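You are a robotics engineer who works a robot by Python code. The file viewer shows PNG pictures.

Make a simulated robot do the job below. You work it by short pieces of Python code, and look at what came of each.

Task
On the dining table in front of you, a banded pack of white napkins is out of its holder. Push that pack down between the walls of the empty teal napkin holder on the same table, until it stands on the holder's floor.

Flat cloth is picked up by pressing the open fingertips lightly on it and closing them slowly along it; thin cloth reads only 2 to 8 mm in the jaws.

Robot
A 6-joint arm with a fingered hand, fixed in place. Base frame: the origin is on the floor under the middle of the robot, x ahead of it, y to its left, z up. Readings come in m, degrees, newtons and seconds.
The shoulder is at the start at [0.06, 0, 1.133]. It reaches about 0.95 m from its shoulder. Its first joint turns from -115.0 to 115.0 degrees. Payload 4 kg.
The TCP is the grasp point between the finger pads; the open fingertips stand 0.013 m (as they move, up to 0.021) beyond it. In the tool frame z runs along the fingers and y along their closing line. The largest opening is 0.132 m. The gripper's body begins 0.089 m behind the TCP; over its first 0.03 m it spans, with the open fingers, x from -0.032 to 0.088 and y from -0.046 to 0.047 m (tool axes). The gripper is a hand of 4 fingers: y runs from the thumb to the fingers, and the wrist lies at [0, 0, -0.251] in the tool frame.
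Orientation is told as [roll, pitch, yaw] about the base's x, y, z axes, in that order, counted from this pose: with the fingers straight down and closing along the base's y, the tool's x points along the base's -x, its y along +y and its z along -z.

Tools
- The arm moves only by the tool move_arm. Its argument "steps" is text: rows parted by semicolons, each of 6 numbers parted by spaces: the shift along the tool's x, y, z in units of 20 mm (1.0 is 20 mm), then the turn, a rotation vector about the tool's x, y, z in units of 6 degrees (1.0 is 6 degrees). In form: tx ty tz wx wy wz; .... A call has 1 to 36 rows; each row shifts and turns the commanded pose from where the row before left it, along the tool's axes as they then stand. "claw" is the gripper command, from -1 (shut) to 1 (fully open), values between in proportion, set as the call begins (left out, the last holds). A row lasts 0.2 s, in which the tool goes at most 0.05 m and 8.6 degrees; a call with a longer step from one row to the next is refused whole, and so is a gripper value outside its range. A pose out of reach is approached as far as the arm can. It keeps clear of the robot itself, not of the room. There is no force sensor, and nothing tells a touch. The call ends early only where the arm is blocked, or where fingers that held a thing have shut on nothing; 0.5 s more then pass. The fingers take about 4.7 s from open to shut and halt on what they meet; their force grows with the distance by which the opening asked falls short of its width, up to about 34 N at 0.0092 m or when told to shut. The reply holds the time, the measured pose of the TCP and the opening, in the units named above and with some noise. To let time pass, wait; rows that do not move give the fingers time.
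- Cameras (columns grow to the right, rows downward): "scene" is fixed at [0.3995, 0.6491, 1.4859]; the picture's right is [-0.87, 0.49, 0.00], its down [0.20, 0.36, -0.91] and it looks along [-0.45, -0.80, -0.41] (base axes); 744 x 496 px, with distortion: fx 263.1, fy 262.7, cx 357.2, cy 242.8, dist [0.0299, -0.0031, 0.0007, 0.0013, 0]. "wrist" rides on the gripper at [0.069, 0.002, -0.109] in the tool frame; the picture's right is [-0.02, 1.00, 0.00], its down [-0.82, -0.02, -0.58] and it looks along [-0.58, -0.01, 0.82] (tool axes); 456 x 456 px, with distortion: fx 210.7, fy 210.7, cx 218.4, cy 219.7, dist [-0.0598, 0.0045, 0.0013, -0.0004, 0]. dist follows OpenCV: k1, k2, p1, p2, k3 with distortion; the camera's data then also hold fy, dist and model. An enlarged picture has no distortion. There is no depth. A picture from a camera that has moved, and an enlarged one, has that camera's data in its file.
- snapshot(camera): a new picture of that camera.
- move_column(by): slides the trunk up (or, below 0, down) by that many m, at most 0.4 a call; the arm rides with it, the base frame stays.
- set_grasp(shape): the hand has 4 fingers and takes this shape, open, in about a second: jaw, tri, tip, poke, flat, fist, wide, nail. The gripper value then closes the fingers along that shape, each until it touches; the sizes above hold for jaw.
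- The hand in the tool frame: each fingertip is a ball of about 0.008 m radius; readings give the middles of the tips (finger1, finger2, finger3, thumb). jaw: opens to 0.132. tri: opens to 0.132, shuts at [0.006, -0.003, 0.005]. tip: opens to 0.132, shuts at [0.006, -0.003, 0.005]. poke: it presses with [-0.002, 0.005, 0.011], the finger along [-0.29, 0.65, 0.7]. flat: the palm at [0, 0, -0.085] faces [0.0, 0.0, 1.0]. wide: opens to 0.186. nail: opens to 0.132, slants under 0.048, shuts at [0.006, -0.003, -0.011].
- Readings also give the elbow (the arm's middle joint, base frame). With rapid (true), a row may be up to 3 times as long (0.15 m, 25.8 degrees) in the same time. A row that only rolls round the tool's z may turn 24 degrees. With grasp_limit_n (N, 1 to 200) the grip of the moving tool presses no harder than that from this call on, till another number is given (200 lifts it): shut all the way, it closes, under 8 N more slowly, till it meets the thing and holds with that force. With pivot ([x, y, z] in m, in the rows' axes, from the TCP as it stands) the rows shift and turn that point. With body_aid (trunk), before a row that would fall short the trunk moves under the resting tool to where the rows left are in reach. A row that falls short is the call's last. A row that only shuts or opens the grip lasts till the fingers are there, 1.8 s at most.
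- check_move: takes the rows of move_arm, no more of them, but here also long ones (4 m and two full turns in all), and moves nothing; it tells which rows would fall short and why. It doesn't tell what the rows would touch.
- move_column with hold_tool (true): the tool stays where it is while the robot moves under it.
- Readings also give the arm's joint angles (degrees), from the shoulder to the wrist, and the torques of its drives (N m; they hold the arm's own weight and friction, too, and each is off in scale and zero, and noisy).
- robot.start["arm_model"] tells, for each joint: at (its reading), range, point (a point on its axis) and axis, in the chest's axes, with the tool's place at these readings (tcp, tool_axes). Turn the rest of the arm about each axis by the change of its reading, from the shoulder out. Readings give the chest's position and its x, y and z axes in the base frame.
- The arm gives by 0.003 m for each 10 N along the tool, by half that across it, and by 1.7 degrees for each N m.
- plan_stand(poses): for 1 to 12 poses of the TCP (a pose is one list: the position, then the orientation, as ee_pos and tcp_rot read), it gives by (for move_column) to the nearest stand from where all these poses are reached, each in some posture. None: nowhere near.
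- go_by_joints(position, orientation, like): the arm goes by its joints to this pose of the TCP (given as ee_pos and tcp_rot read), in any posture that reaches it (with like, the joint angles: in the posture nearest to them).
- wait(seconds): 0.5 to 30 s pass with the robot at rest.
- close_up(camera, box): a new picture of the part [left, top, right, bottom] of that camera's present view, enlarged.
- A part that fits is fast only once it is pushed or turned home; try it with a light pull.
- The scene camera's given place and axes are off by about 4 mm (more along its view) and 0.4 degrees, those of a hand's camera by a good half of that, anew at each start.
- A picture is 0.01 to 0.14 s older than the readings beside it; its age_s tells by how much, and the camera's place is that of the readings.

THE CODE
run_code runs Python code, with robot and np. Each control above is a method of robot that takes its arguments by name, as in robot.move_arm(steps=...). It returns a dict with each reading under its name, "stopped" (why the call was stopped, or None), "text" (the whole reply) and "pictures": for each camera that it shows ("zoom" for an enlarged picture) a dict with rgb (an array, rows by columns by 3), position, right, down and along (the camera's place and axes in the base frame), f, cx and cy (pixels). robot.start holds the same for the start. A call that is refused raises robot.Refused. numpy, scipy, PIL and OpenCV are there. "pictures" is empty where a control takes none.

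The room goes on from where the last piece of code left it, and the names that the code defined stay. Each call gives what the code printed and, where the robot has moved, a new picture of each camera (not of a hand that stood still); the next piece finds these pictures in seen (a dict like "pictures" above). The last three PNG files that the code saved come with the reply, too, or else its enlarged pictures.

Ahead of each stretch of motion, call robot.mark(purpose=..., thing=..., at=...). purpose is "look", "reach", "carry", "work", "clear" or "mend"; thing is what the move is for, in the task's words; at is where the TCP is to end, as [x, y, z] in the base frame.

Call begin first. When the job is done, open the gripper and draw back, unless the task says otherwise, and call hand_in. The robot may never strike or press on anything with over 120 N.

Request:
begin()

```text
The code runs in /workdir/runs/start0.
clock: 0.0
ee_pos: [0.3456, -0.2177, 0.983]
tcp_rot: [0.0, 0.0, 0.0]
opening: 0.1319
shape: jaw
fingertips: [[0.0176, 0.0737, 0.005], [-0.0176, 0.0736, 0.0048], [-0.018, -0.074, 0.0052], [0.018, -0.0739, 0.0043]]
joint angles: [37.4, 22.4, 0.0, 128.9, 0.0, 28.7, -127.4]
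joint torques: [0.94, -11.1, -0.31, -3.23, 0.03, -0.06, -0.06]
elbow: [0.2067, -0.1083, 1.4788]
trunk travel left (down, up): [-0.84, 0.15]
chest position: [0.0, 0.0003, 1.1324]
chest axes: [[1.0, 0.0004, 0.0], [-0.0004, 1.0, 0.0], [0.0, 0.0, 1.0]]
at 0 s; pictures: scene, wrist
```

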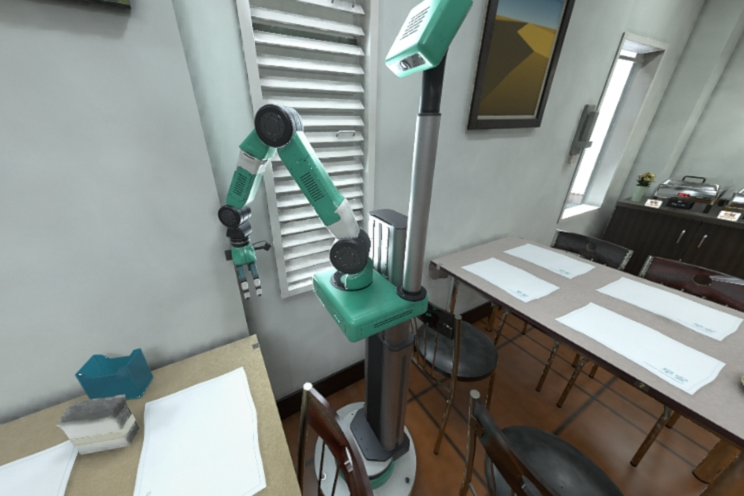

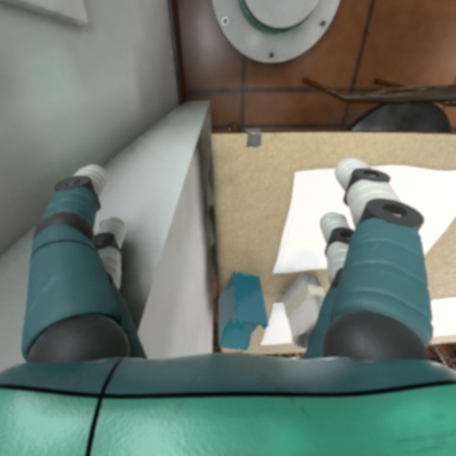

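```python
print({k:v for k,v in robot.start.items() if k not in('pictures','text')})
for k,p in robot.start['pictures'].items():
    print(k,{a:b for a,b in p.items() if a!='rgb'})
from PIL import Image
z1=robot.close_up(camera='scene',box=[40,330,180,470])
Image.fromarray(z1['pictures']['zoom']['rgb']).save('z1.png')
z2=robot.close_up(camera='wrist',box=[205,245,335,375])
Image.fromarray(z2['pictures']['zoom']['rgb']).save('z2.png')
for z in (z1,z2): print({a:b for a,b in z['pictures']['zoom'].items() if a!='rgb'}, z['pictures']['zoom']['rgb'].shape)
```

```text
{'stopped': None, 'clock': 0.0, 'ee_pos': [0.3456, -0.2177, 0.983], 'tcp_rot': [0.0, 0.0, 0.0], 'opening': 0.1319, 'shape': 'jaw', 'fingertips': [[0.0176, 0.0737, 0.005], [-0.0176, 0.0736, 0.0048], [-0.018, -0.074, 0.0052], [0.018, -0.0739, 0.0043]], 'joint angles': [37.4, 22.4, 0.0, 128.9, 0.0, 28.7, -127.4], 'joint torques': [0.94, -11.1, -0.31, -3.23, 0.03, -0.06, -0.06], 'elbow': [0.2067, -0.1083, 1.4788], 'trunk travel left (down, up)': [-0.84, 0.15], 'chest position': [0.0, 0.0003, 1.1324], 'chest axes': [[1.0, 0.0004, 0.0], [-0.0004, 1.0, 0.0], [0.0, 0.0, 1.0]], 'arm_model': {'at': [37.37, 22.35, 0.0, 128.9, -0.01, 28.74, -127.39], 'range': [[-112.0, 112.0], [-18.0, 155.0], [0.0, 0.0], [2.0, 147.0], [-164.0, 164.0], [-115.0, 115.0], [-172.0, 172.0]], 'point': [[0.06, 0.0, -0.1], [0.06, 0.0, 0.0], [0.0954, -0.027, 0.1082], [0.2052, -0.1109, 0.3464], [0.2679, -0.1588, 0.2801], [0.3459, -0.2184, 0.1011], [0.3459, -0.2184, 0.0311]], 'axis': [[0.0, 0.0, -1.0], [0.607, 0.7947, 0.0], [0.0, 0.0, 0.0], [0.607, 0.7947, 0.0], [0.3822, -0.2919, -0.8768], [0.6069, 0.7948, -0.0001], [0.0, -0.0001, -1.0]], 'slides': [False, False, False, False, False, False, False], 'tcp': [0.3459, -0.2184, -0.1502], 'tool_axes': [[-1.0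, -0.0004, 0.0], [-0.0004, 1.0, -0.0001], [0.0, -0.0001, -1.0]]}}
scene {'position': array([0.3995, 0.6491, 1.4859]), 'right': array([-0.8722,  0.4892,  0.    ]), 'down': array([ 0.2011,  0.3585, -0.9116]), 'along': array([-0.446 , -0.7951, -0.411 ]), 'f': 263.1, 'cx': 357.2, 'cy': 242.8, 'fy': 262.7, 'dist': array([ 0.0299, -0.0031,  0.0007,  0.0013,  0.    ]), 'model': 'radial', 'age_s': 0.101}
wrist {'position': array([ 0.2749, -0.2166,  1.0922]), 'right': array([ 2.500e-02,  9.997e-01, -4.000e-04]), 'down': array([ 0.8162, -0.0202,  0.5775]), 'along': array([ 0.5773, -0.0147, -0.8164]), 'f': 210.7, 'cx': 218.4, 'cy': 219.7, 'fy': 210.7, 'dist': array([-0.0598,  0.0045,  0.0013, -0.0004,  0.    ]), 'model': 'radial', 'age_s': 0.034}
{'position': array([0.3995, 0.6491, 1.4859]), 'right': array([-0.8722,  0.4892,  0.    ]), 'down': array([ 0.2011,  0.3585, -0.9116]), 'along': array([-0.446 , -0.7951, -0.411 ]), 'f': 963.4, 'cx': 1249.8, 'cy': -308.3, 'age_s': 0.101} (500, 744, 3)
{'position': array([ 0.2749, -0.2166,  1.0922]), 'right': array([ 2.500e-02,  9.997e-01, -4.000e-04]), 'down': array([ 0.8162, -0.0202,  0.5775]), 'along': array([ 0.5773, -0.0147, -0.8164]), 'f': 696.0, 'cx': 47.7, 'cy': -83.6, 'age_s': 0.034} (456, 456, 3)
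at 0 s; pictures: z1.png, z2.png
```

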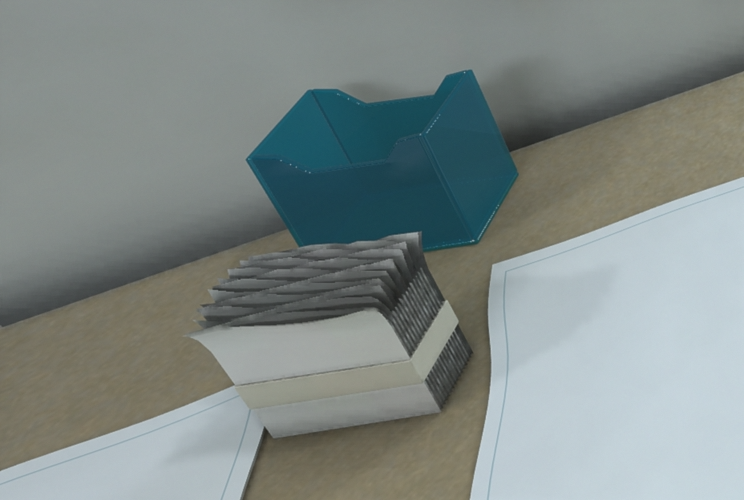

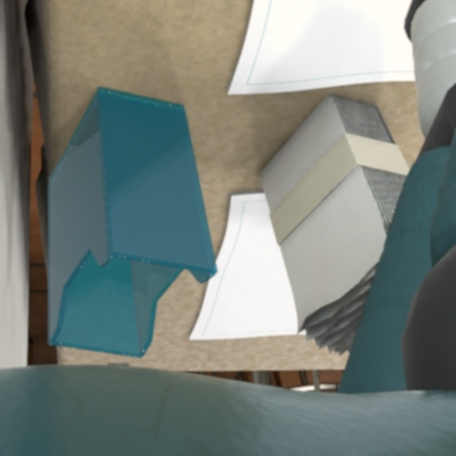

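```python
def zoom(cam,box,name,scale=1):
    z=robot.close_up(camera=cam,box=box)['pictures']['zoom']
    im=Image.fromarray(z['rgb'])
    z=dict(z)
    if scale!=1:
        im=im.resize((im.width*scale,im.height*scale),Image.LANCZOS)
        z['f']*=scale; z['cx']=(z['cx']+.5)*scale-.5; z['cy']=(z['cy']+.5)*scale-.5
        z['rgb']=np.array(im)
    im.save(name)
    print(name,z['f'],z['cx'],z['cy'],z['rgb'].shape)
    return z
sH=zoom('scene',[55,338,175,418],'sH.png',2)
sP=zoom('scene',[40,385,160,465],'sP.png',2)
wA=zoom('wrist',[210,255,330,375],'wA.png',3)
```

```text
sH.png 3321.8 3720.9 -1162.9 (1000, 1488, 3)
sP.png 3338.6 3902.7 -1736.5 (1000, 1488, 3)
wA.png 2257.8 101.5 -378.5 (1368, 1368, 3)
at 0 s; pictures: sH.png, sP.png, wA.png
```

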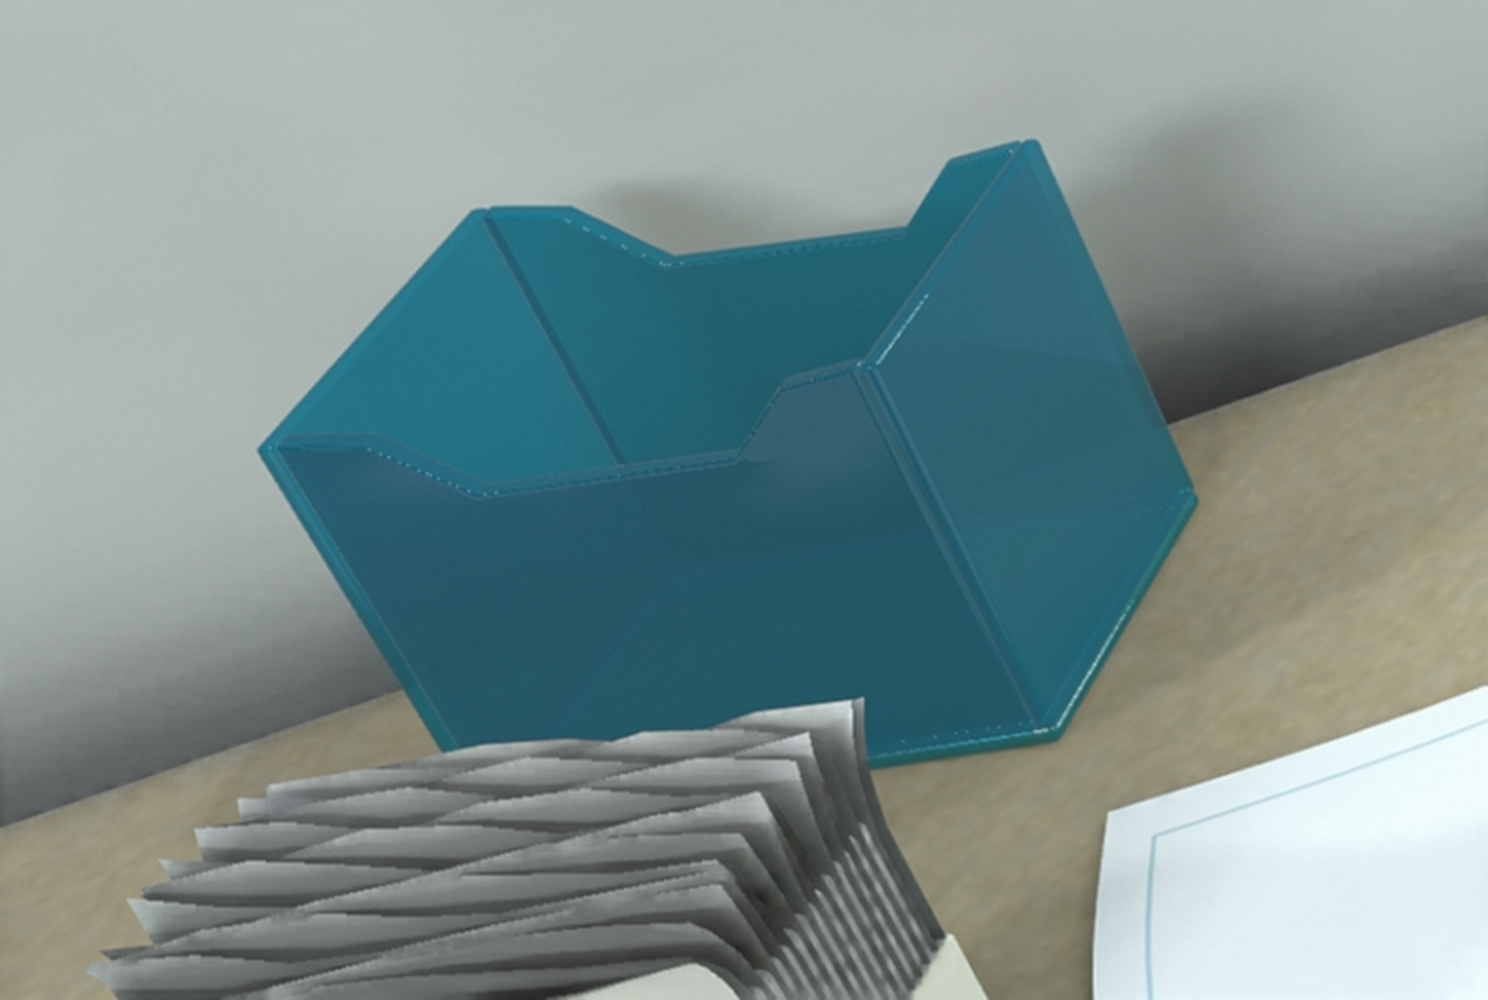

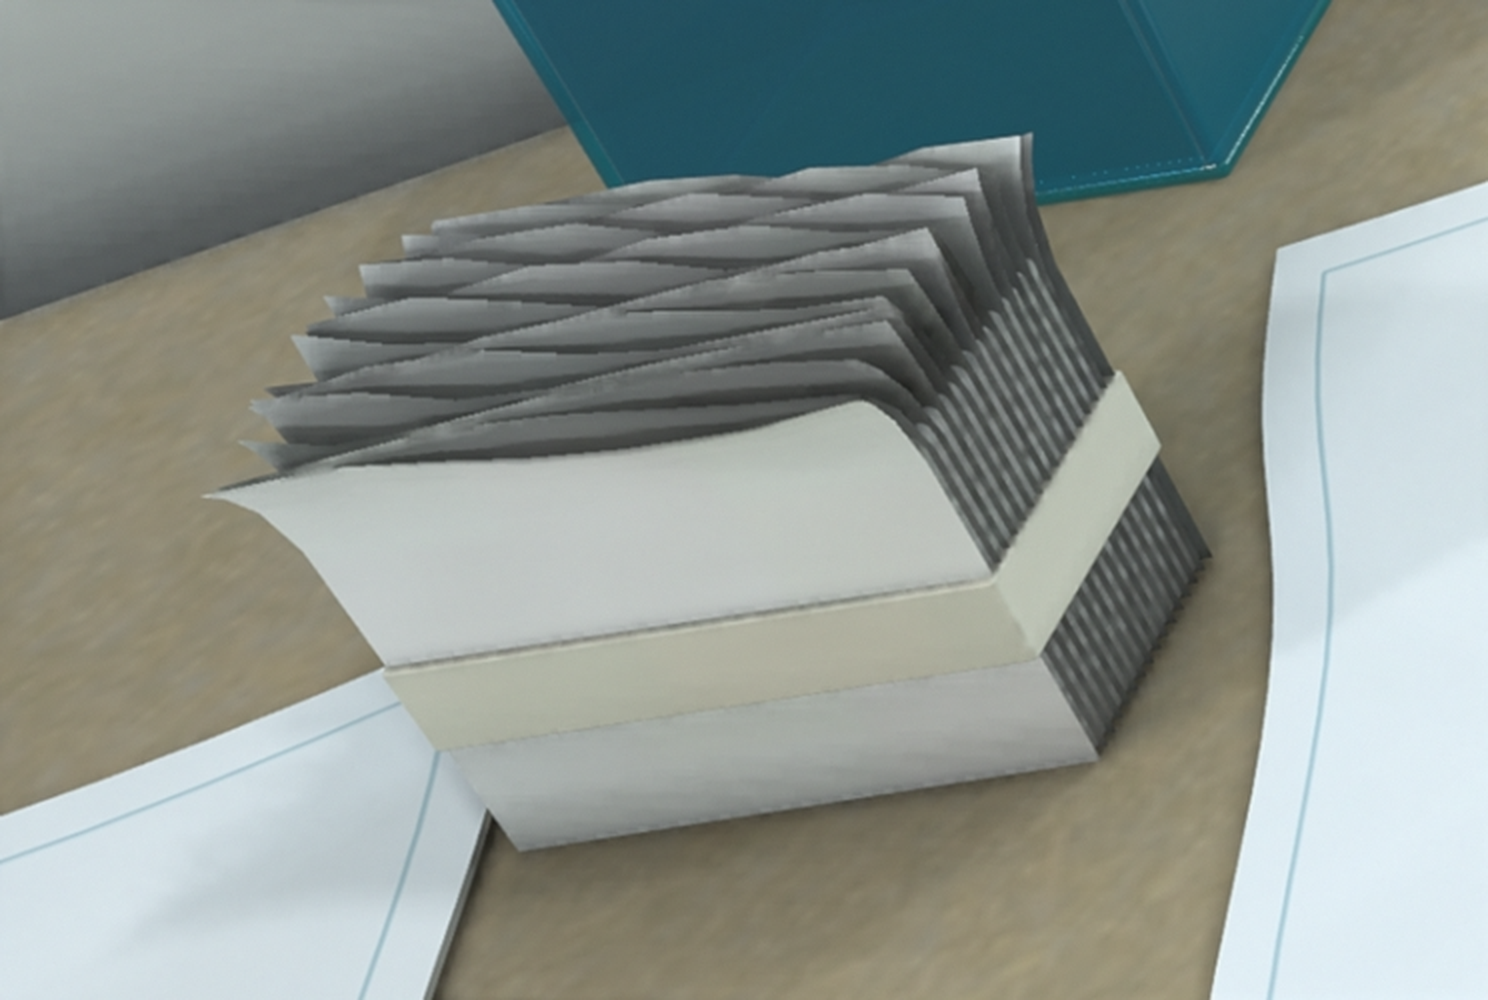

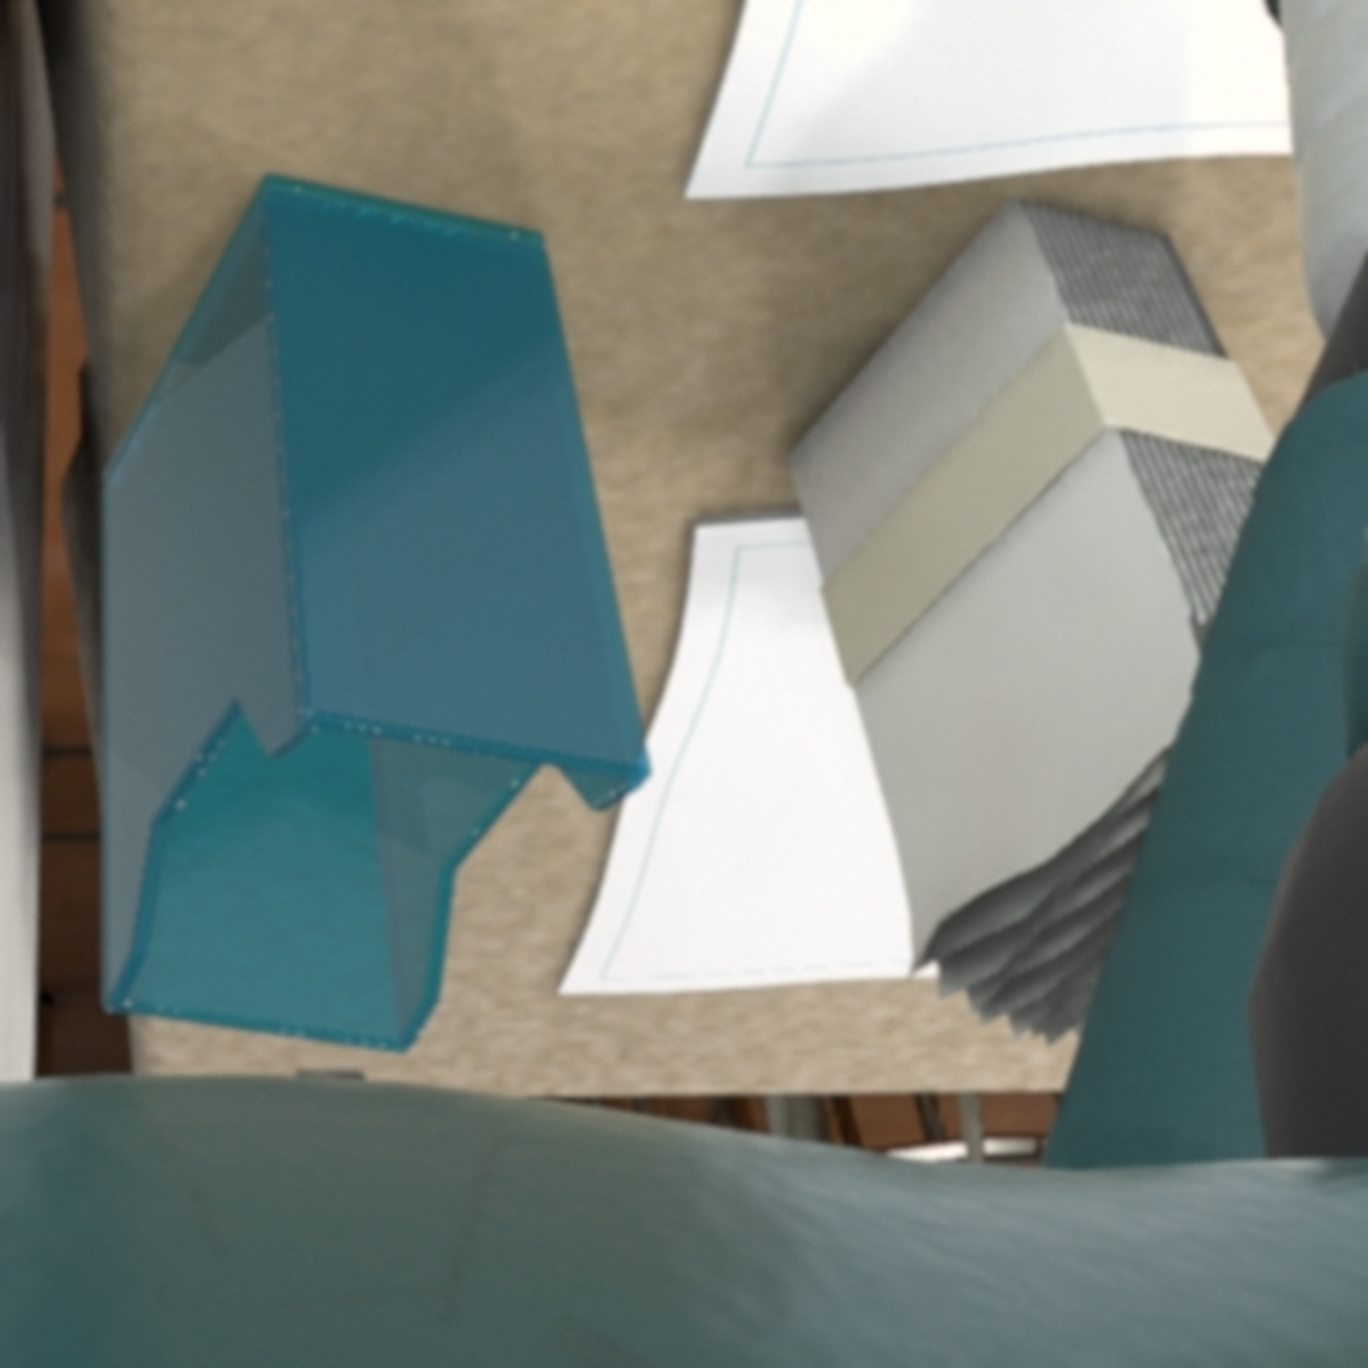

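```python
np.set_printoptions(precision=4,suppress=True)
def ray(c,u,v):
    d=c['along']+c['right']*(u-c['cx'])/c['f']+c['down']*(v-c['cy'])/c['f']
    return np.array(c['position']),d/np.linalg.norm(d)
def tri(*obs):
    A=np.zeros((3,3));b=np.zeros(3);R=[]
    for c,u,v in obs:
        o,d=ray(c,u,v);M=np.eye(3)-np.outer(d,d);A+=M;b+=M@o;R.append((o,M))
    p=np.linalg.solve(A,b)
    return p,[round(float(np.linalg.norm(M@(p-o))),4) for o,M in R]
def onz(c,u,v,z):
    o,d=ray(c,u,v);return o+d*(z-o[2])/d[2]
def proj(c,p):
    q=np.array(p)-c['position']
    return np.array([c['cx']+c['f']*(q@c['right'])/(q@c['along']),c['cy']+c['f']*(q@c['down'])/(q@c['along'])])
pts={
'H top +x+y':((sH,260,450),(wA,410,1052)),
'H top +x-y':((sH,478,208),(wA,106,1010)),
'H top -x-y':((sH,1035,141),(wA,305,712)),
'H top -x+y':((sH,872,370),(wA,650,768)),
'H bot -x+y':((sH,1058,740),(wA,543,233)),
'H bot -x-y':((sH,1197,500),(wA,267,175)),
'P bot -x+y':((sP,1098,760),(wA,1168,235)),
'P bot -x-y':((sP,1212,556),(wA,1015,200)),
'P bandtop -x-y':((sP,1120,371),(wA,1108,426)),
'P bandbot -x-y':((sP,1161,446),(wA,1066,323)),
'P bandbot -x+y':((sP,1038,655),(wA,1230,358)),
'mat':((sP,1279,249),(wA,686,197)),
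'mat2':((sP,1325,272),(wA,749,166)),
}
for k,o in pts.items(): print(k,*tri(*o))
```

```text
H top +x+y [ 0.8024 -0.1635  0.8742] [0.0015, 0.0015]
H top +x-y [ 0.7805 -0.2276  0.8743] [0.0018, 0.0018]
H top -x-y [ 0.6699 -0.1895  0.873 ] [0.0011, 0.0011]
H top -x+y [ 0.6912 -0.1252  0.873 ] [0.0009, 0.0009]
H bot -x+y [ 0.6904 -0.1256  0.7501] [0.0005, 0.0005]
H bot -x-y [ 0.6692 -0.1892  0.75  ] [0.0005, 0.0005]
P bot -x+y [0.6941 0.0175 0.7506] [0.0005, 0.0005]
P bot -x-y [ 0.6803 -0.0202  0.7509] [0.0009, 0.0009]
P bandtop -x-y [ 0.6798 -0.0209  0.81  ] [0.0008, 0.0008]
P bandbot -x-y [ 0.6795 -0.021   0.7853] [0.0005, 0.0005]
P bandbot -x+y [0.6938 0.0176 0.7847] [0.0001, 0.0001]
mat [ 0.6763 -0.0952  0.7523] [0.0005, 0.0005]
mat2 [ 0.666  -0.0827  0.7527] [0.0003, 0.0003]
at 0 s; pictures: none, as the robot has not moved
```

```python
zt=0.7503
for n,c,u,v in [('+x+y',sP,520,851),('-x+y',sP,1098,760),('-x-y',sP,1212,556),('w +x-y',wA,791,457),('w -x-y',wA,1015,200),('w -x+y',wA,1168,235)]:
    print(n,onz(c,u,v,zt))
for n,c,u,v,z in [('bt +x+y',sP,384,670,.81),('bt -x+y',sP,995,580,.81),('bt -x-y',sP,1120,371,.81),('bb +x+y',sP,437,750,.785),('w bt +x-y',wA,851,686,.81),('w bb +x-y',wA,820,588,.785),('w bt -x-y',wA,1108,426,.81)]:
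    print(n,onz(c,u,v,z))
def onplane(c,u,v,p0,n):
    o,d=ray(c,u,v);return o+d*((np.array(p0)-o)@n)/(d@n)
a=onz(sP,520,851,zt)-onz(sP,1098,760,zt);print(np.linalg.norm(a),np.degrees(np.arctan2(a[1],a[0])));a/=np.linalg.norm(a)
b=np.array([-a[1],a[0],0])
p0=onz(sP,1098,760,zt)
for u,v in [(1030,133),(975,170),(930,230),(905,270),(885,298),(860,400),(1035,260),(920,425)]:
    p=onplane(sP,u,v,p0,a);print((u,v),p,(p-p0)@b)
p1=onz(sP,520,851,zt)
for u,v in [(203,495),(240,442),(292,336),(360,265),(433,222),(300,550)]:
    p=onplane(sP,u,v,p1,a);print((u,v),p,(p-p1)@b)
# holder notch
hc=np.array([0.6912,-0.1252,0.873]);ha=np.array([0.111,-0.0382,0]);ha/=np.linalg.norm(ha);hb=np.array([-ha[1],ha[0],0])
for u,v in [(872,370),(782,388),(742,459),(482,497),(375,448),(260,450)]:
    p=onplane(sH,u,v,hc,hb);print((u,v),p,(p-hc)@ha)
# table edge
for u,v in [(0,828),(400,690),(1170,425),(1487,315)]: print(onz(sH,u,v,zt))
sW=zoom('scene',[0,100,372,496],'sW.png',1)
sG=zoom('scene',[190,190,310,310],'sG.png',1)
wF=zoom('wrist',[0,0,456,456],'wF.png',2)
```

```text
+x+y [ 0.7902 -0.0176  0.7503]
-x+y [0.6938 0.0176 0.7503]
-x-y [ 0.6797 -0.02    0.7503]
w +x-y [ 0.778  -0.056   0.7503]
w -x-y [ 0.6822 -0.0199  0.7503]
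w -x+y [0.6952 0.0177 0.7503]
bt +x+y [ 0.7907 -0.0168  0.81  ]
bt -x+y [0.693  0.0193 0.81  ]
bt -x-y [ 0.679 -0.02   0.81 ]
bb +x+y [ 0.7912 -0.0171  0.785 ]
w bt +x-y [ 0.7781 -0.0571  0.81  ]
w bb +x-y [ 0.7792 -0.0575  0.785 ]
w bt -x-y [ 0.6811 -0.0208  0.81  ]
0.1027093752214304 -20.087837028467774
(1030, 133) [ 0.6774 -0.0272  0.8721] -0.047775905767010296
(975, 170) [ 0.6819 -0.0147  0.8792] -0.03445421942179885
(930, 230) [ 0.6864 -0.0024  0.8802] -0.02129129551847332
(905, 270) [0.6891 0.0049 0.8796] -0.013592362183677955
(885, 298) [0.691  0.0102 0.8798] -0.007903375539712782
(860, 400) [0.6955 0.0223 0.8697] 0.004940735980833873
(1035, 260) [ 0.6812 -0.0167  0.8498] -0.03660441496979076
(920, 425) [0.693  0.0157 0.8517] -0.002103121465957155
(203, 495) [ 0.7929 -0.0102  0.873 ] 0.007896938561700727
(240, 442) [ 0.7899 -0.0185  0.8743] -0.0008614784263255399
(292, 336) [ 0.7846 -0.0329  0.8811] -0.016235919808761105
(360, 265) [ 0.7795 -0.047   0.8796] -0.031250754236916874
(433, 222) [ 0.7747 -0.0601  0.8724] -0.045148851563714336
(300, 550) [ 0.7906 -0.0167  0.8462] 0.0010453877901601446
(872, 370) [ 0.6908 -0.1251  0.8722] -0.0003924597172870975
(782, 388) [ 0.7081 -0.131   0.8705] 0.017895835928946217
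(742, 459) [ 0.7214 -0.1356  0.8514] 0.031961430930034895
(482, 497) [ 0.7697 -0.1522  0.8506] 0.08300971808752444
(375, 448) [ 0.7829 -0.1568  0.8688] 0.09702371099522993
(260, 450) [ 0.8022 -0.1634  0.8725] 0.11734343884971635
[ 0.9001 -0.2178  0.7503]
[ 0.83   -0.2183  0.7503]
[ 0.6774 -0.2191  0.7503]
[ 0.6067 -0.2198  0.7503]
sW.png 338.3 474.1 182.5 (500, 744, 3)
sG.png 1097.4 815.8 220.4 (500, 744, 3)
wF.png 357.2 435.1 441.7 (912, 912, 3)
at 0 s; pictures: sW.png, sG.png, wF.png
```

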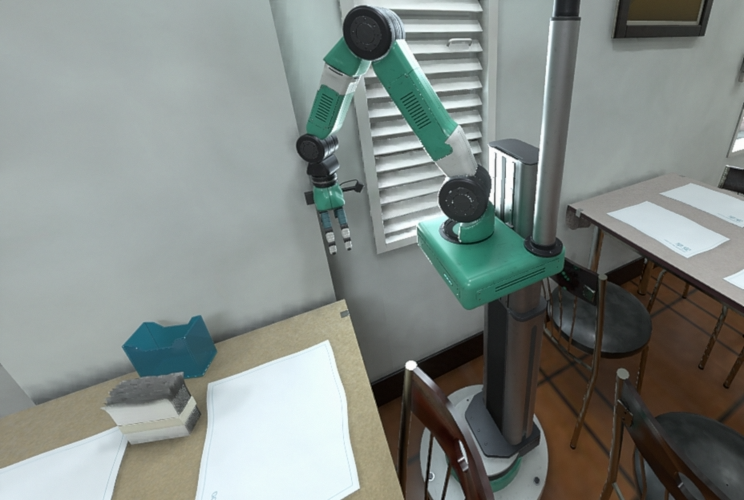

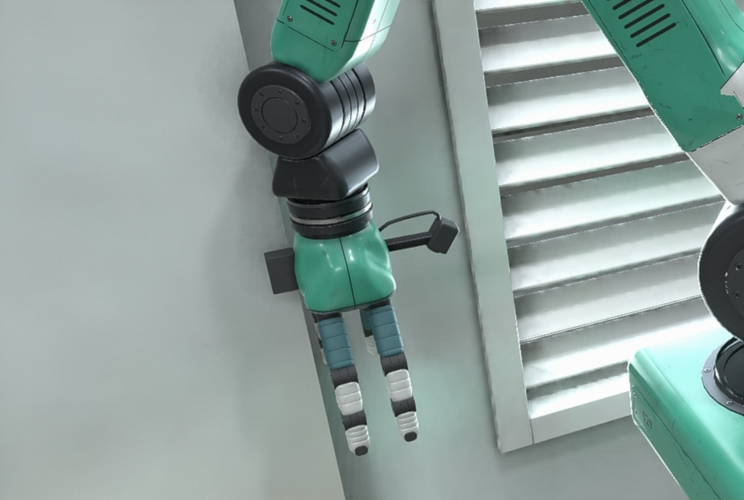

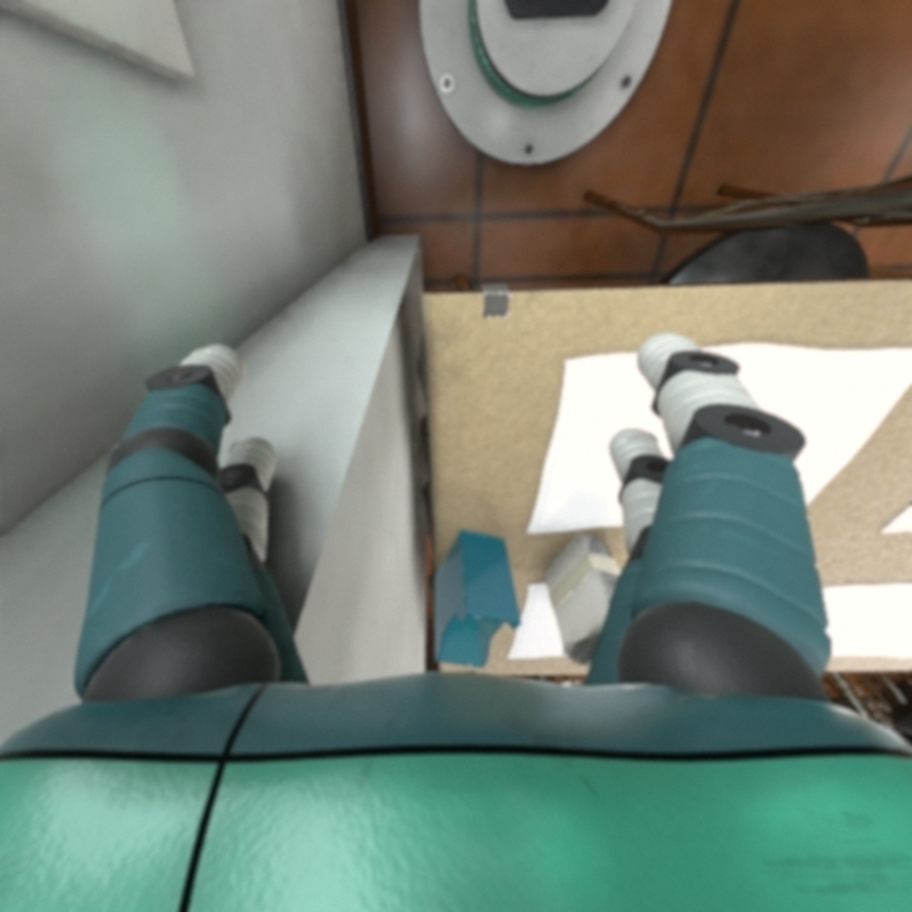

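```python
def az(c,u,v):
    o,d=ray(c,u,v);return o[:2],d[:2]/np.linalg.norm(d[:2])
def isect(r1,r2):
    t=np.linalg.solve(np.array([r1[1],-r2[1]]).T,r2[0]-r1[0]);return r1[0]+t[0]*r1[1]
for w in [(350,450),(297,625),(400,300)]:
    for s in [(sG,234,0),(sG,345,499),(sW,268,0)]:
        print(w,s[1:],isect(az(wF,*w),az(*s)))
print(onz(wF,420,238,0),onz(wF,372,238,0))
# far end of pier
print(isect(az(wA,38,900),az(sW,0,368)),isect(az(wA,38,600),az(sW,33,402)))
print(onz(wA,50,200,0),onz(wA,40,400,0))
wB=zoom('wrist',[120,90,260,230],'wB.png',2)
wC=zoom('wrist',[120,220,260,360],'wC.png',2)
```

```text
(350, 450) (234, 0) [ 0.3801 -0.2618]
(350, 450) (345, 499) [ 0.3788 -0.2612]
(350, 450) (268, 0) [ 0.3831 -0.263 ]
(297, 625) (234, 0) [ 0.3801 -0.2605]
(297, 625) (345, 499) [ 0.3789 -0.26  ]
(297, 625) (268, 0) [ 0.3831 -0.2618]
(400, 300) (234, 0) [ 0.3801 -0.2606]
(400, 300) (345, 499) [ 0.3788 -0.26  ]
(400, 300) (268, 0) [ 0.3831 -0.2618]
[ 0.3805 -0.2599  0.    ] [ 0.3773 -0.388   0.    ]
[ 1.0242 -0.2557] [ 1.0204 -0.2579]
[ 1.559  -0.2863  0.    ] [ 1.7931 -0.3031  0.    ]
wB.png 1321.6 642.9 846.9 (912, 912, 3)
wC.png 1320.8 642.7 -0.8999999999999999 (912, 912, 3)
at 0 s; pictures: wB.png, wC.png
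```

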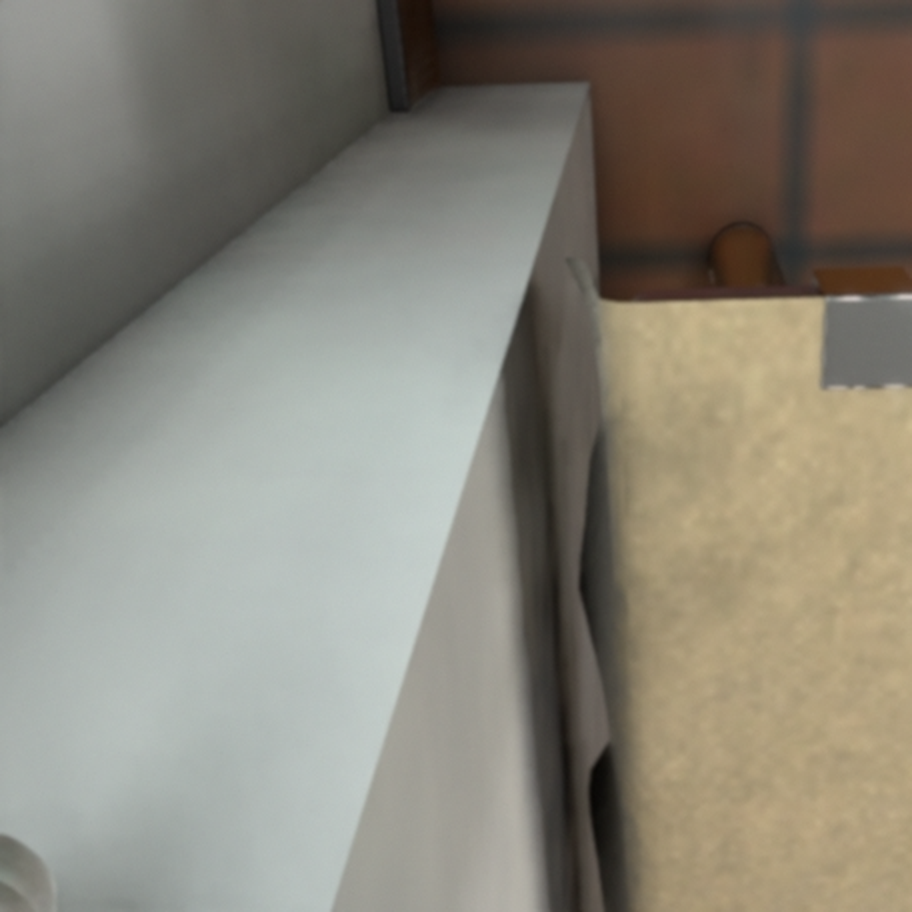

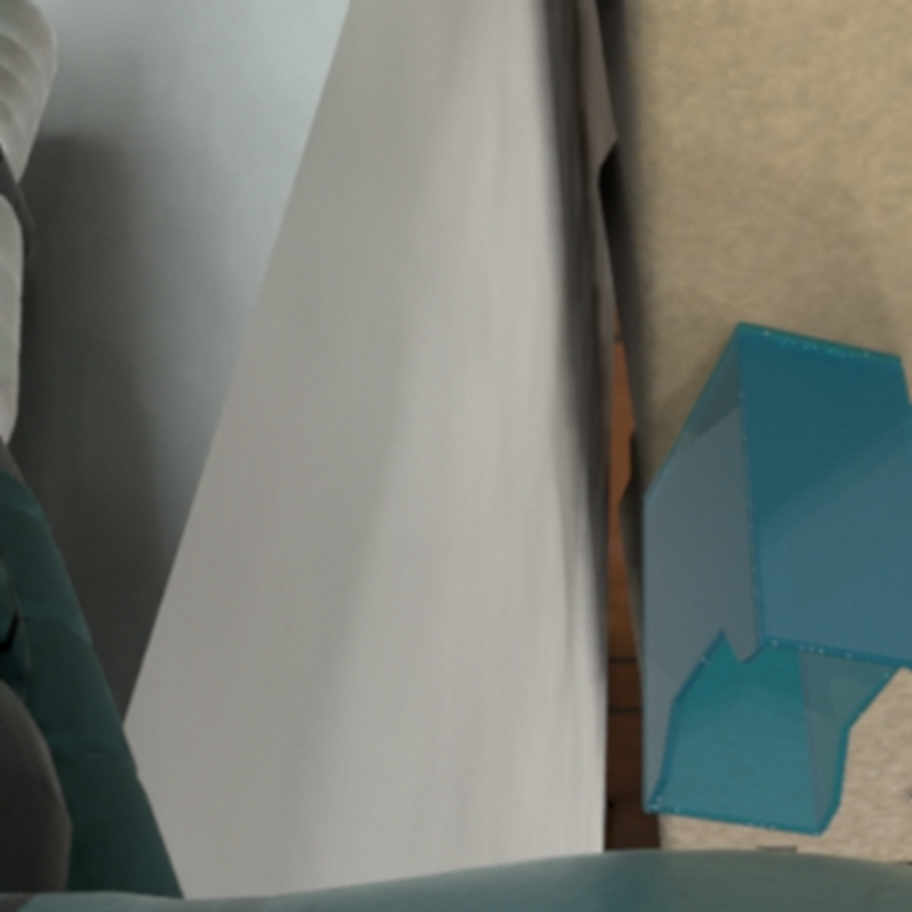

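```python
from scipy.spatial.transform import Rotation as Rot, Slerp
R0=np.diag([-1.,1,-1])
def RR(r,p,y): return Rot.from_euler('xyz',[r,p,y],degrees=True).as_matrix()@R0
def rpy(R): return Rot.from_matrix(R@R0).as_euler('xyz',degrees=True)
cmd=[np.array([0.3456,-0.2177,0.983]),RR(0,0,0)]
def rows(poses,start=None):
    p,R=start or cmd;out=[]
    for q,S in poses:
        t=R.T@(np.array(q)-p)/0.02;w=np.degrees(Rot.from_matrix(R.T@S).as_rotvec())/6
        out.append(' '.join('%.4f'%x for x in [*t,*w]));p,R=np.array(q),S
    return '; '.join(out)
def show(r):
    for k in ('stopped','clock','ee_pos','tcp_rot','opening','fingertips','joint angles','joint torques','chest position'): print(k,r.get(k))
def go(poses,**kw):
    r=robot.move_arm(steps=rows(poses),**kw)
    cmd[0],cmd[1]=np.array(poses[-1][0]),poses[-1][1]
    show(r);print('cmd',cmd[0],rpy(cmd[1]));return r
def bez(P,n,Ra,Rb,r0=0,r1=1):
    from math import comb
    P=np.array(P,float);k=len(P)-1;T=np.linspace(0,1,400)
    C=sum(comb(k,i)*((1-T)**(k-i)*T**i)[:,None]*P[i] for i in range(k+1))
    L=np.r_[0,np.cumsum(np.linalg.norm(np.diff(C,axis=0),axis=1))];L/=L[-1]
    sl=Slerp([0,1],Rot.from_matrix([Ra,Rb]));out=[]
    for i in range(1,n+1):
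        u=i/n;s=0.35*u+0.65*(3*u*u-2*u**3)
        out.append((np.array([np.interp(s,L,C[:,j]) for j in range(3)]),sl(np.clip((s-r0)/(r1-r0),0,1)).as_matrix()))
    return out
def pierdist(p,R,hy=0.082):
    d=9
    for x in np.linspace(-.035,.035,5):
        for y in np.linspace(-hy,hy,17):
            for z in (-.138,.013):
                q=p+R@[x,y,z];d=min(d,np.hypot(max(0.38-q[0],0),max(q[1]+0.26,0)))
    return d
Rm=RR(0,-7,-12)
leg1=bez([cmd[0],[0.325,-0.10,0.985],[0.42,-0.10,0.985],[0.59,-0.07,0.97]],13,cmd[1],Rm,0.15,1)
for p,R in leg1: print(p,rpy(R),round(pierdist(p,R),4))
Rg=RR(0,-10,-20)
print(robot.check_move(steps=rows(leg1+[([0.736,-0.019,0.92],Rg),([0.736,-0.019,0.87],Rg),([0.736,-0.019,1.0],Rg),([0.736,-0.1765,1.015],Rg),([0.736,-0.1765,0.872],Rg)]))['text'])
```

```text
[ 0.3438 -0.2054  0.9832] [0. 0. 0.] 0.0012
[ 0.3428 -0.1865  0.9835] [0. 0. 0.] 0.0022
[ 0.346  -0.1626  0.9838] [-0.0157 -0.153  -0.2628] 0.0152
[ 0.3587 -0.1376  0.9839] [-0.0791 -0.858  -1.472 ] 0.0395
[ 0.3825 -0.1179  0.9834] [-0.1317 -1.6373 -2.8058] 0.0585
[ 0.4126 -0.1048  0.9822] [-0.1675 -2.4615 -4.2146] 0.0708
[ 0.4449 -0.0958  0.9806] [-0.1832 -3.301  -5.6488] 0.079
[ 0.477  -0.0892  0.9787] [-0.1781 -4.126  -7.0592] 0.085
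[ 0.5077 -0.0838  0.9766] [-0.1545 -4.9068 -8.396 ] 0.0898
[ 0.5355 -0.0792  0.9745] [-0.1172 -5.6137 -9.6092] 0.0939
[ 0.5592 -0.0753  0.9726] [ -0.0734  -6.2174 -10.6483] 0.0974
[ 0.5778 -0.0721  0.9711] [ -0.0314  -6.6891 -11.4623] 0.1003
[ 0.59 -0.07  0.97] [  0.  -7. -12.] 0.1022
every row is in reach
fingertips at the last pose, as now bent (base frame): [[0.746, -0.102, 0.863], [0.779, -0.114, 0.87], [0.729, -0.253, 0.87], [0.695, -0.241, 0.863]]
at 0 s; pictures: scene, wrist
```

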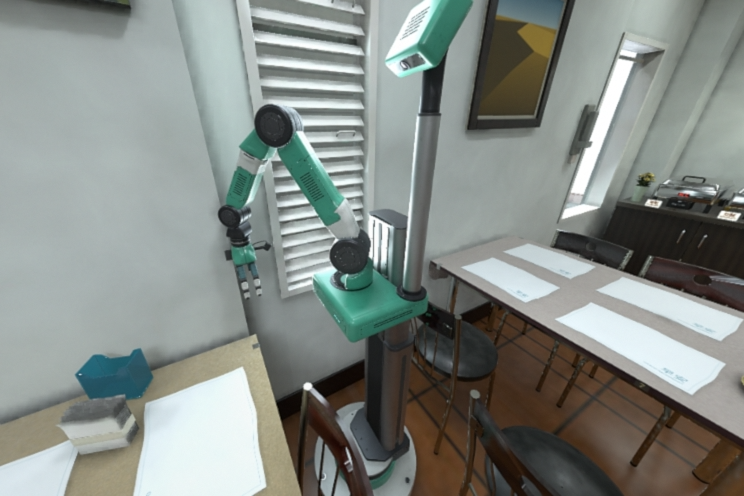

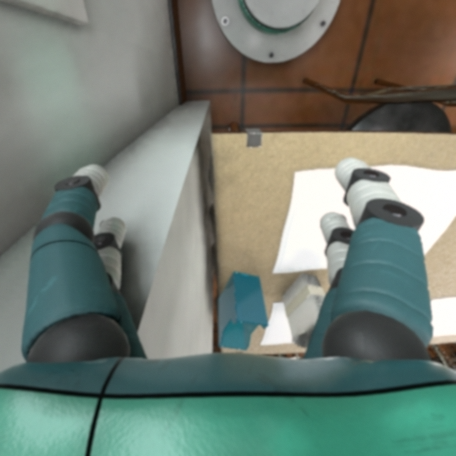

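```python
leg1=bez([cmd[0],[0.305,-0.11,0.985],[0.41,-0.095,0.985],[0.59,-0.07,0.97]],13,cmd[1],Rm,0.18,1)
print([round(pierdist(p,R),4) for p,R in leg1])
robot.mark(purpose='reach',thing='banded pack of white napkins',at=[0.735,-0.019,0.871])
r=go(leg1)
w2=zoom('wrist',[120,160,340,380],'w2.png',3)
print(w2['position'])
```

```text
[np.float64(0.0035), np.float64(0.0075), np.float64(0.0173), np.float64(0.0409), np.float64(0.0595), np.float64(0.0718), np.float64(0.0802), np.float64(0.0865), np.float64(0.0913), np.float64(0.0952), np.float64(0.0983), np.float64(0.1007), np.float64(0.1022)]
stopped None
clock 3.1
ee_pos [0.5899, -0.0717, 0.97]
tcp_rot [-0.3, -6.8, -12.0]
opening 0.1319
fingertips [[0.0176, 0.0737, 0.005], [-0.0176, 0.0736, 0.0048], [-0.018, -0.074, 0.0052], [0.018, -0.0739, 0.0043]]
joint angles [7.2, 38.8, 0.0, 98.1, -1.3, 36.5, -84.2]
joint torques [0.69, -16.62, -0.48, -4.0, 0.04, -0.3, -0.1]
chest position [-0.0001, 0.0002, 1.1324]
cmd [ 0.59 -0.07  0.97] [  0.  -7. -12.]
w2.png 1243.5 609.0999999999999 366.4 (1368, 1368, 3)
[ 0.5108 -0.052   1.0705]
at 3 s; pictures: scene, wrist, w2.png
```

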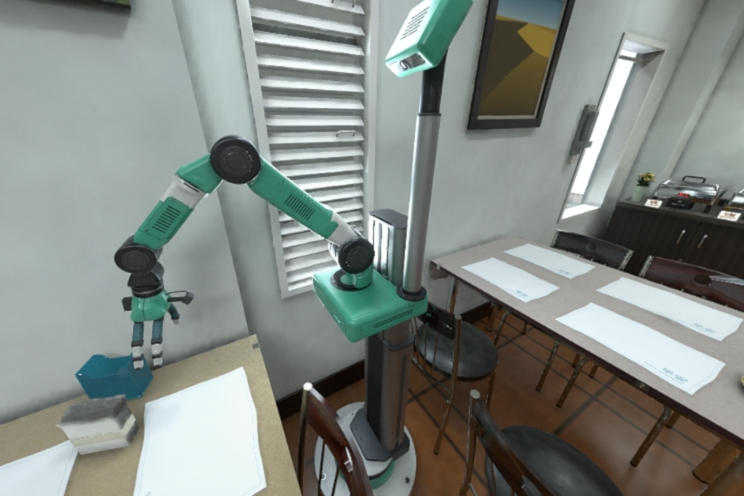

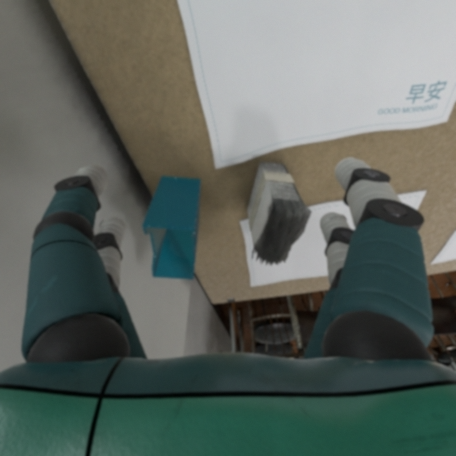

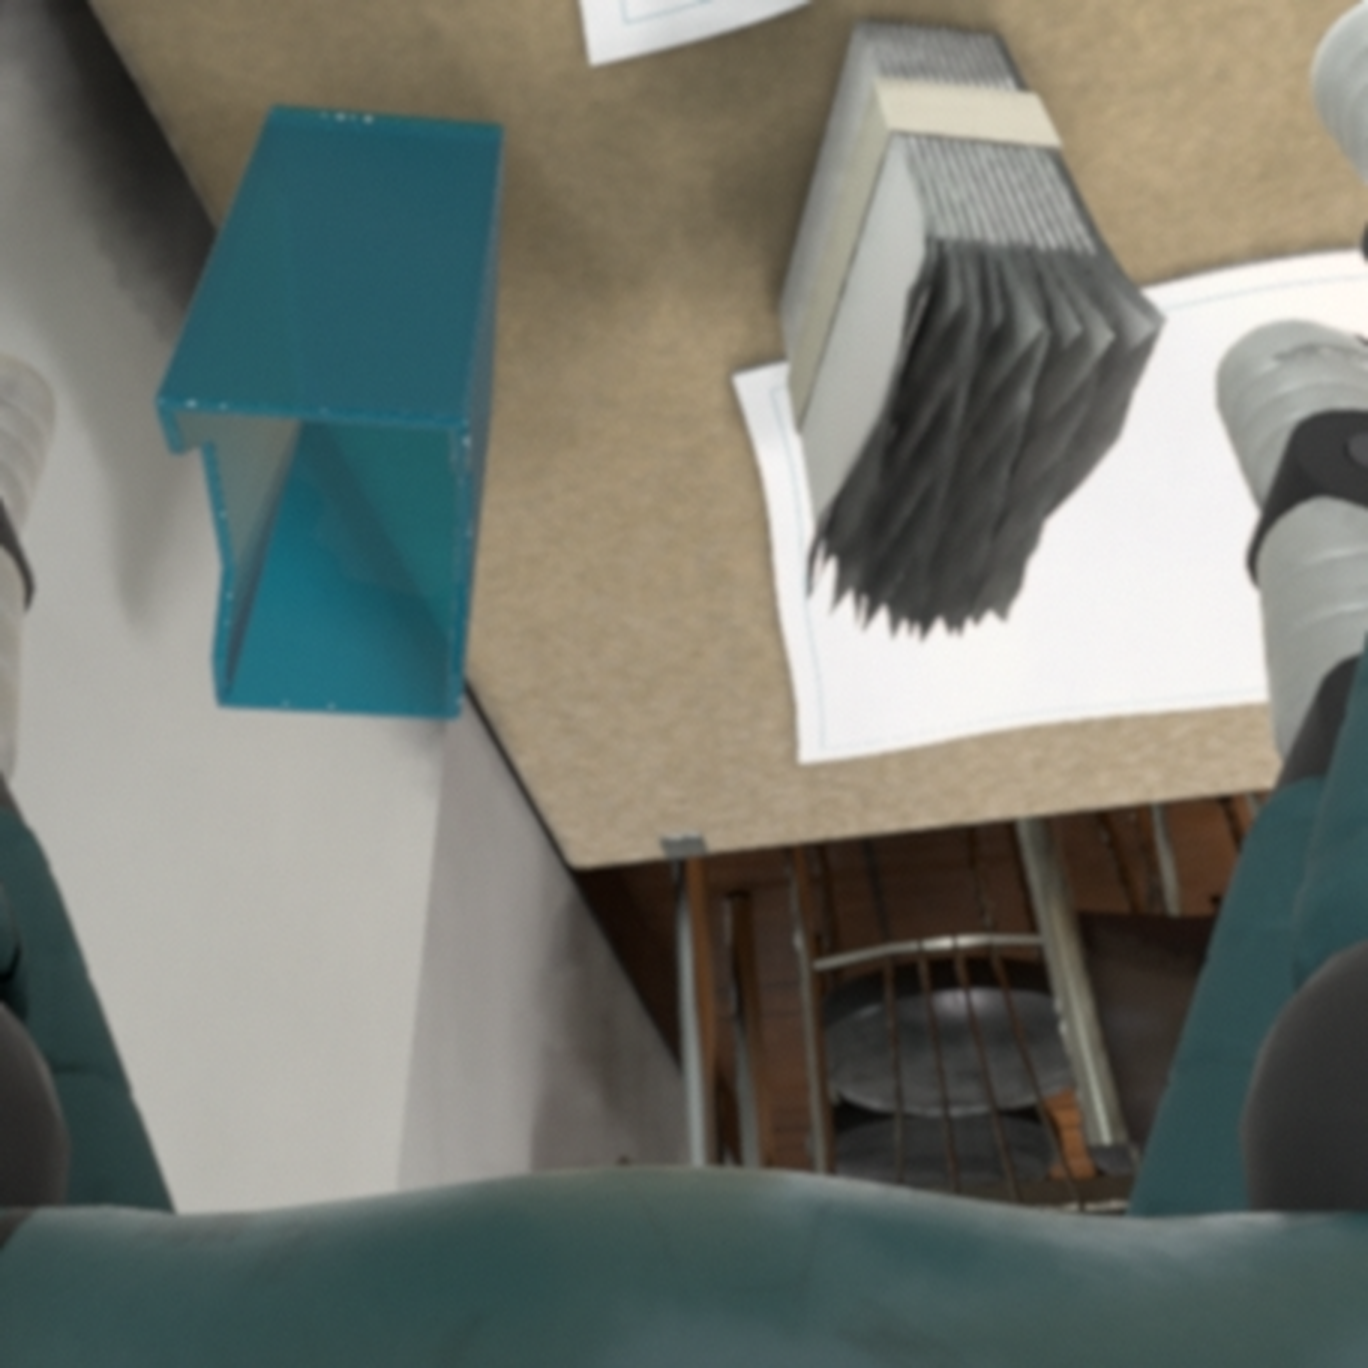

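```python
add={'H top +x+y':(461,718),'H top +x-y':(217,707),'H top -x-y':(158,401),'H top -x+y':(472,421),'H bot -x+y':(503,125),'H bot -x-y':(272,105),
'P bot -x+y':(997,33),'P bot -x-y':(856,23),'P bandtop -x-y':(889,130),'P bandbot -x-y':(874,80),'P bandbot -x+y':(1035,93),'mat':(591,66),'mat2':(625,23)}
for k,o in pts.items(): print(k,*tri(*o,(w2,*add[k])),' s+w2',*tri(o[0],(w2,*add[k])),' w only',*tri(o[1],(w2,*add[k])))
w2h=zoom('wrist',[118,170,232,284],'w2h.png',2)
w2p=zoom('wrist',[220,156,334,270],'w2p.png',2)
sG2=zoom('scene',[90,290,210,380],'sG2.png',2)
```

```text
H top +x+y [ 0.8025 -0.1642  0.8746] [0.0022, 0.001, 0.0014]  s+w2 [ 0.8033 -0.165   0.8732] [0.0017, 0.0017]  w only [ 0.8006 -0.1644  0.8766] [0.0002, 0.0002]
H top +x-y [ 0.7804 -0.2283  0.8749] [0.0026, 0.0011, 0.0017]  s+w2 [ 0.7813 -0.2296  0.8733] [0.0021, 0.0021]  w only [ 0.7788 -0.2284  0.8771] [0.0002, 0.0002]
H top -x-y [ 0.6698 -0.1902  0.8734] [0.0017, 0.0007, 0.0014]  s+w2 [ 0.6713 -0.1929  0.8706] [0.0013, 0.0013]  w only [ 0.6687 -0.1903  0.8752] [0.0004, 0.0004]
H top -x+y [ 0.6914 -0.1258  0.8733] [0.0014, 0.0005, 0.0013]  s+w2 [ 0.6921 -0.1268  0.8721] [0.0012, 0.0012]  w only [ 0.6909 -0.1261  0.8746] [0.0005, 0.0005]
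H bot -x+y [ 0.6907 -0.1264  0.7501] [0.001, 0.0007, 0.0012]  s+w2 [ 0.6916 -0.1279  0.7479] [0.0007, 0.0007]  w only [ 0.6896 -0.1266  0.752 ] [0.0006, 0.0006]
H bot -x-y [ 0.6691 -0.1899  0.7502] [0.001, 0.0007, 0.0012]  s+w2 [ 0.6703 -0.1925  0.7468] [0.0003, 0.0003]  w only [ 0.6676 -0.1898  0.7525] [0.0004, 0.0004]
P bot -x+y [0.6946 0.0165 0.7502] [0.0009, 0.0011, 0.0014]  s+w2 [0.6953 0.0155 0.7483] [0.0007, 0.0007]  w only [0.6929 0.0153 0.7528] [0.001, 0.001]
P bot -x-y [ 0.6812 -0.0213  0.7506] [0.0017, 0.0011, 0.002]  s+w2 [ 0.6821 -0.0226  0.7484] [0.0015, 0.0015]  w only [ 0.6806 -0.0221  0.7526] [0.0013, 0.0013]
P bandtop -x-y [ 0.6802 -0.022   0.8097] [0.0013, 0.0012, 0.0015]  s+w2 [ 0.681  -0.0231  0.8075] [0.0009, 0.0009]  w only [ 0.6781 -0.0232  0.8127] [0.0008, 0.0008]
P bandbot -x-y [ 0.68   -0.0219  0.7851] [0.0011, 0.0009, 0.0015]  s+w2 [ 0.6808 -0.0229  0.7835] [0.001, 0.001]  w only [ 0.6792 -0.0226  0.7868] [0.001, 0.001]
P bandbot -x+y [0.6942 0.0173 0.7846] [0.0004, 0.0003, 0.0006]  s+w2 [0.6944 0.017  0.7843] [0.0005, 0.0005]  w only [0.6944 0.0173 0.7846] [0.0005, 0.0005]
mat [ 0.6767 -0.096   0.7522] [0.0011, 0.0008, 0.0014]  s+w2 [ 0.6776 -0.0975  0.7501] [0.0009, 0.0009]  w only [ 0.6758 -0.0964  0.7541] [0.0009, 0.0009]
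mat2 [ 0.6663 -0.0836  0.7526] [0.0009, 0.0009, 0.0014]  s+w2 [ 0.6672 -0.0851  0.7502] [0.0006, 0.0006]  w only [ 0.665  -0.0841  0.7548] [0.0009, 0.0009]
w2h.png 1655.8 804.1 398.3 (912, 912, 3)
w2p.png 1641.8 -12.1 511.5 (912, 912, 3)
sG2.png 2949.2 3020.7 -514.7 (1000, 1488, 3)
at 3 s; pictures: w2h.png, w2p.png, sG2.png
```

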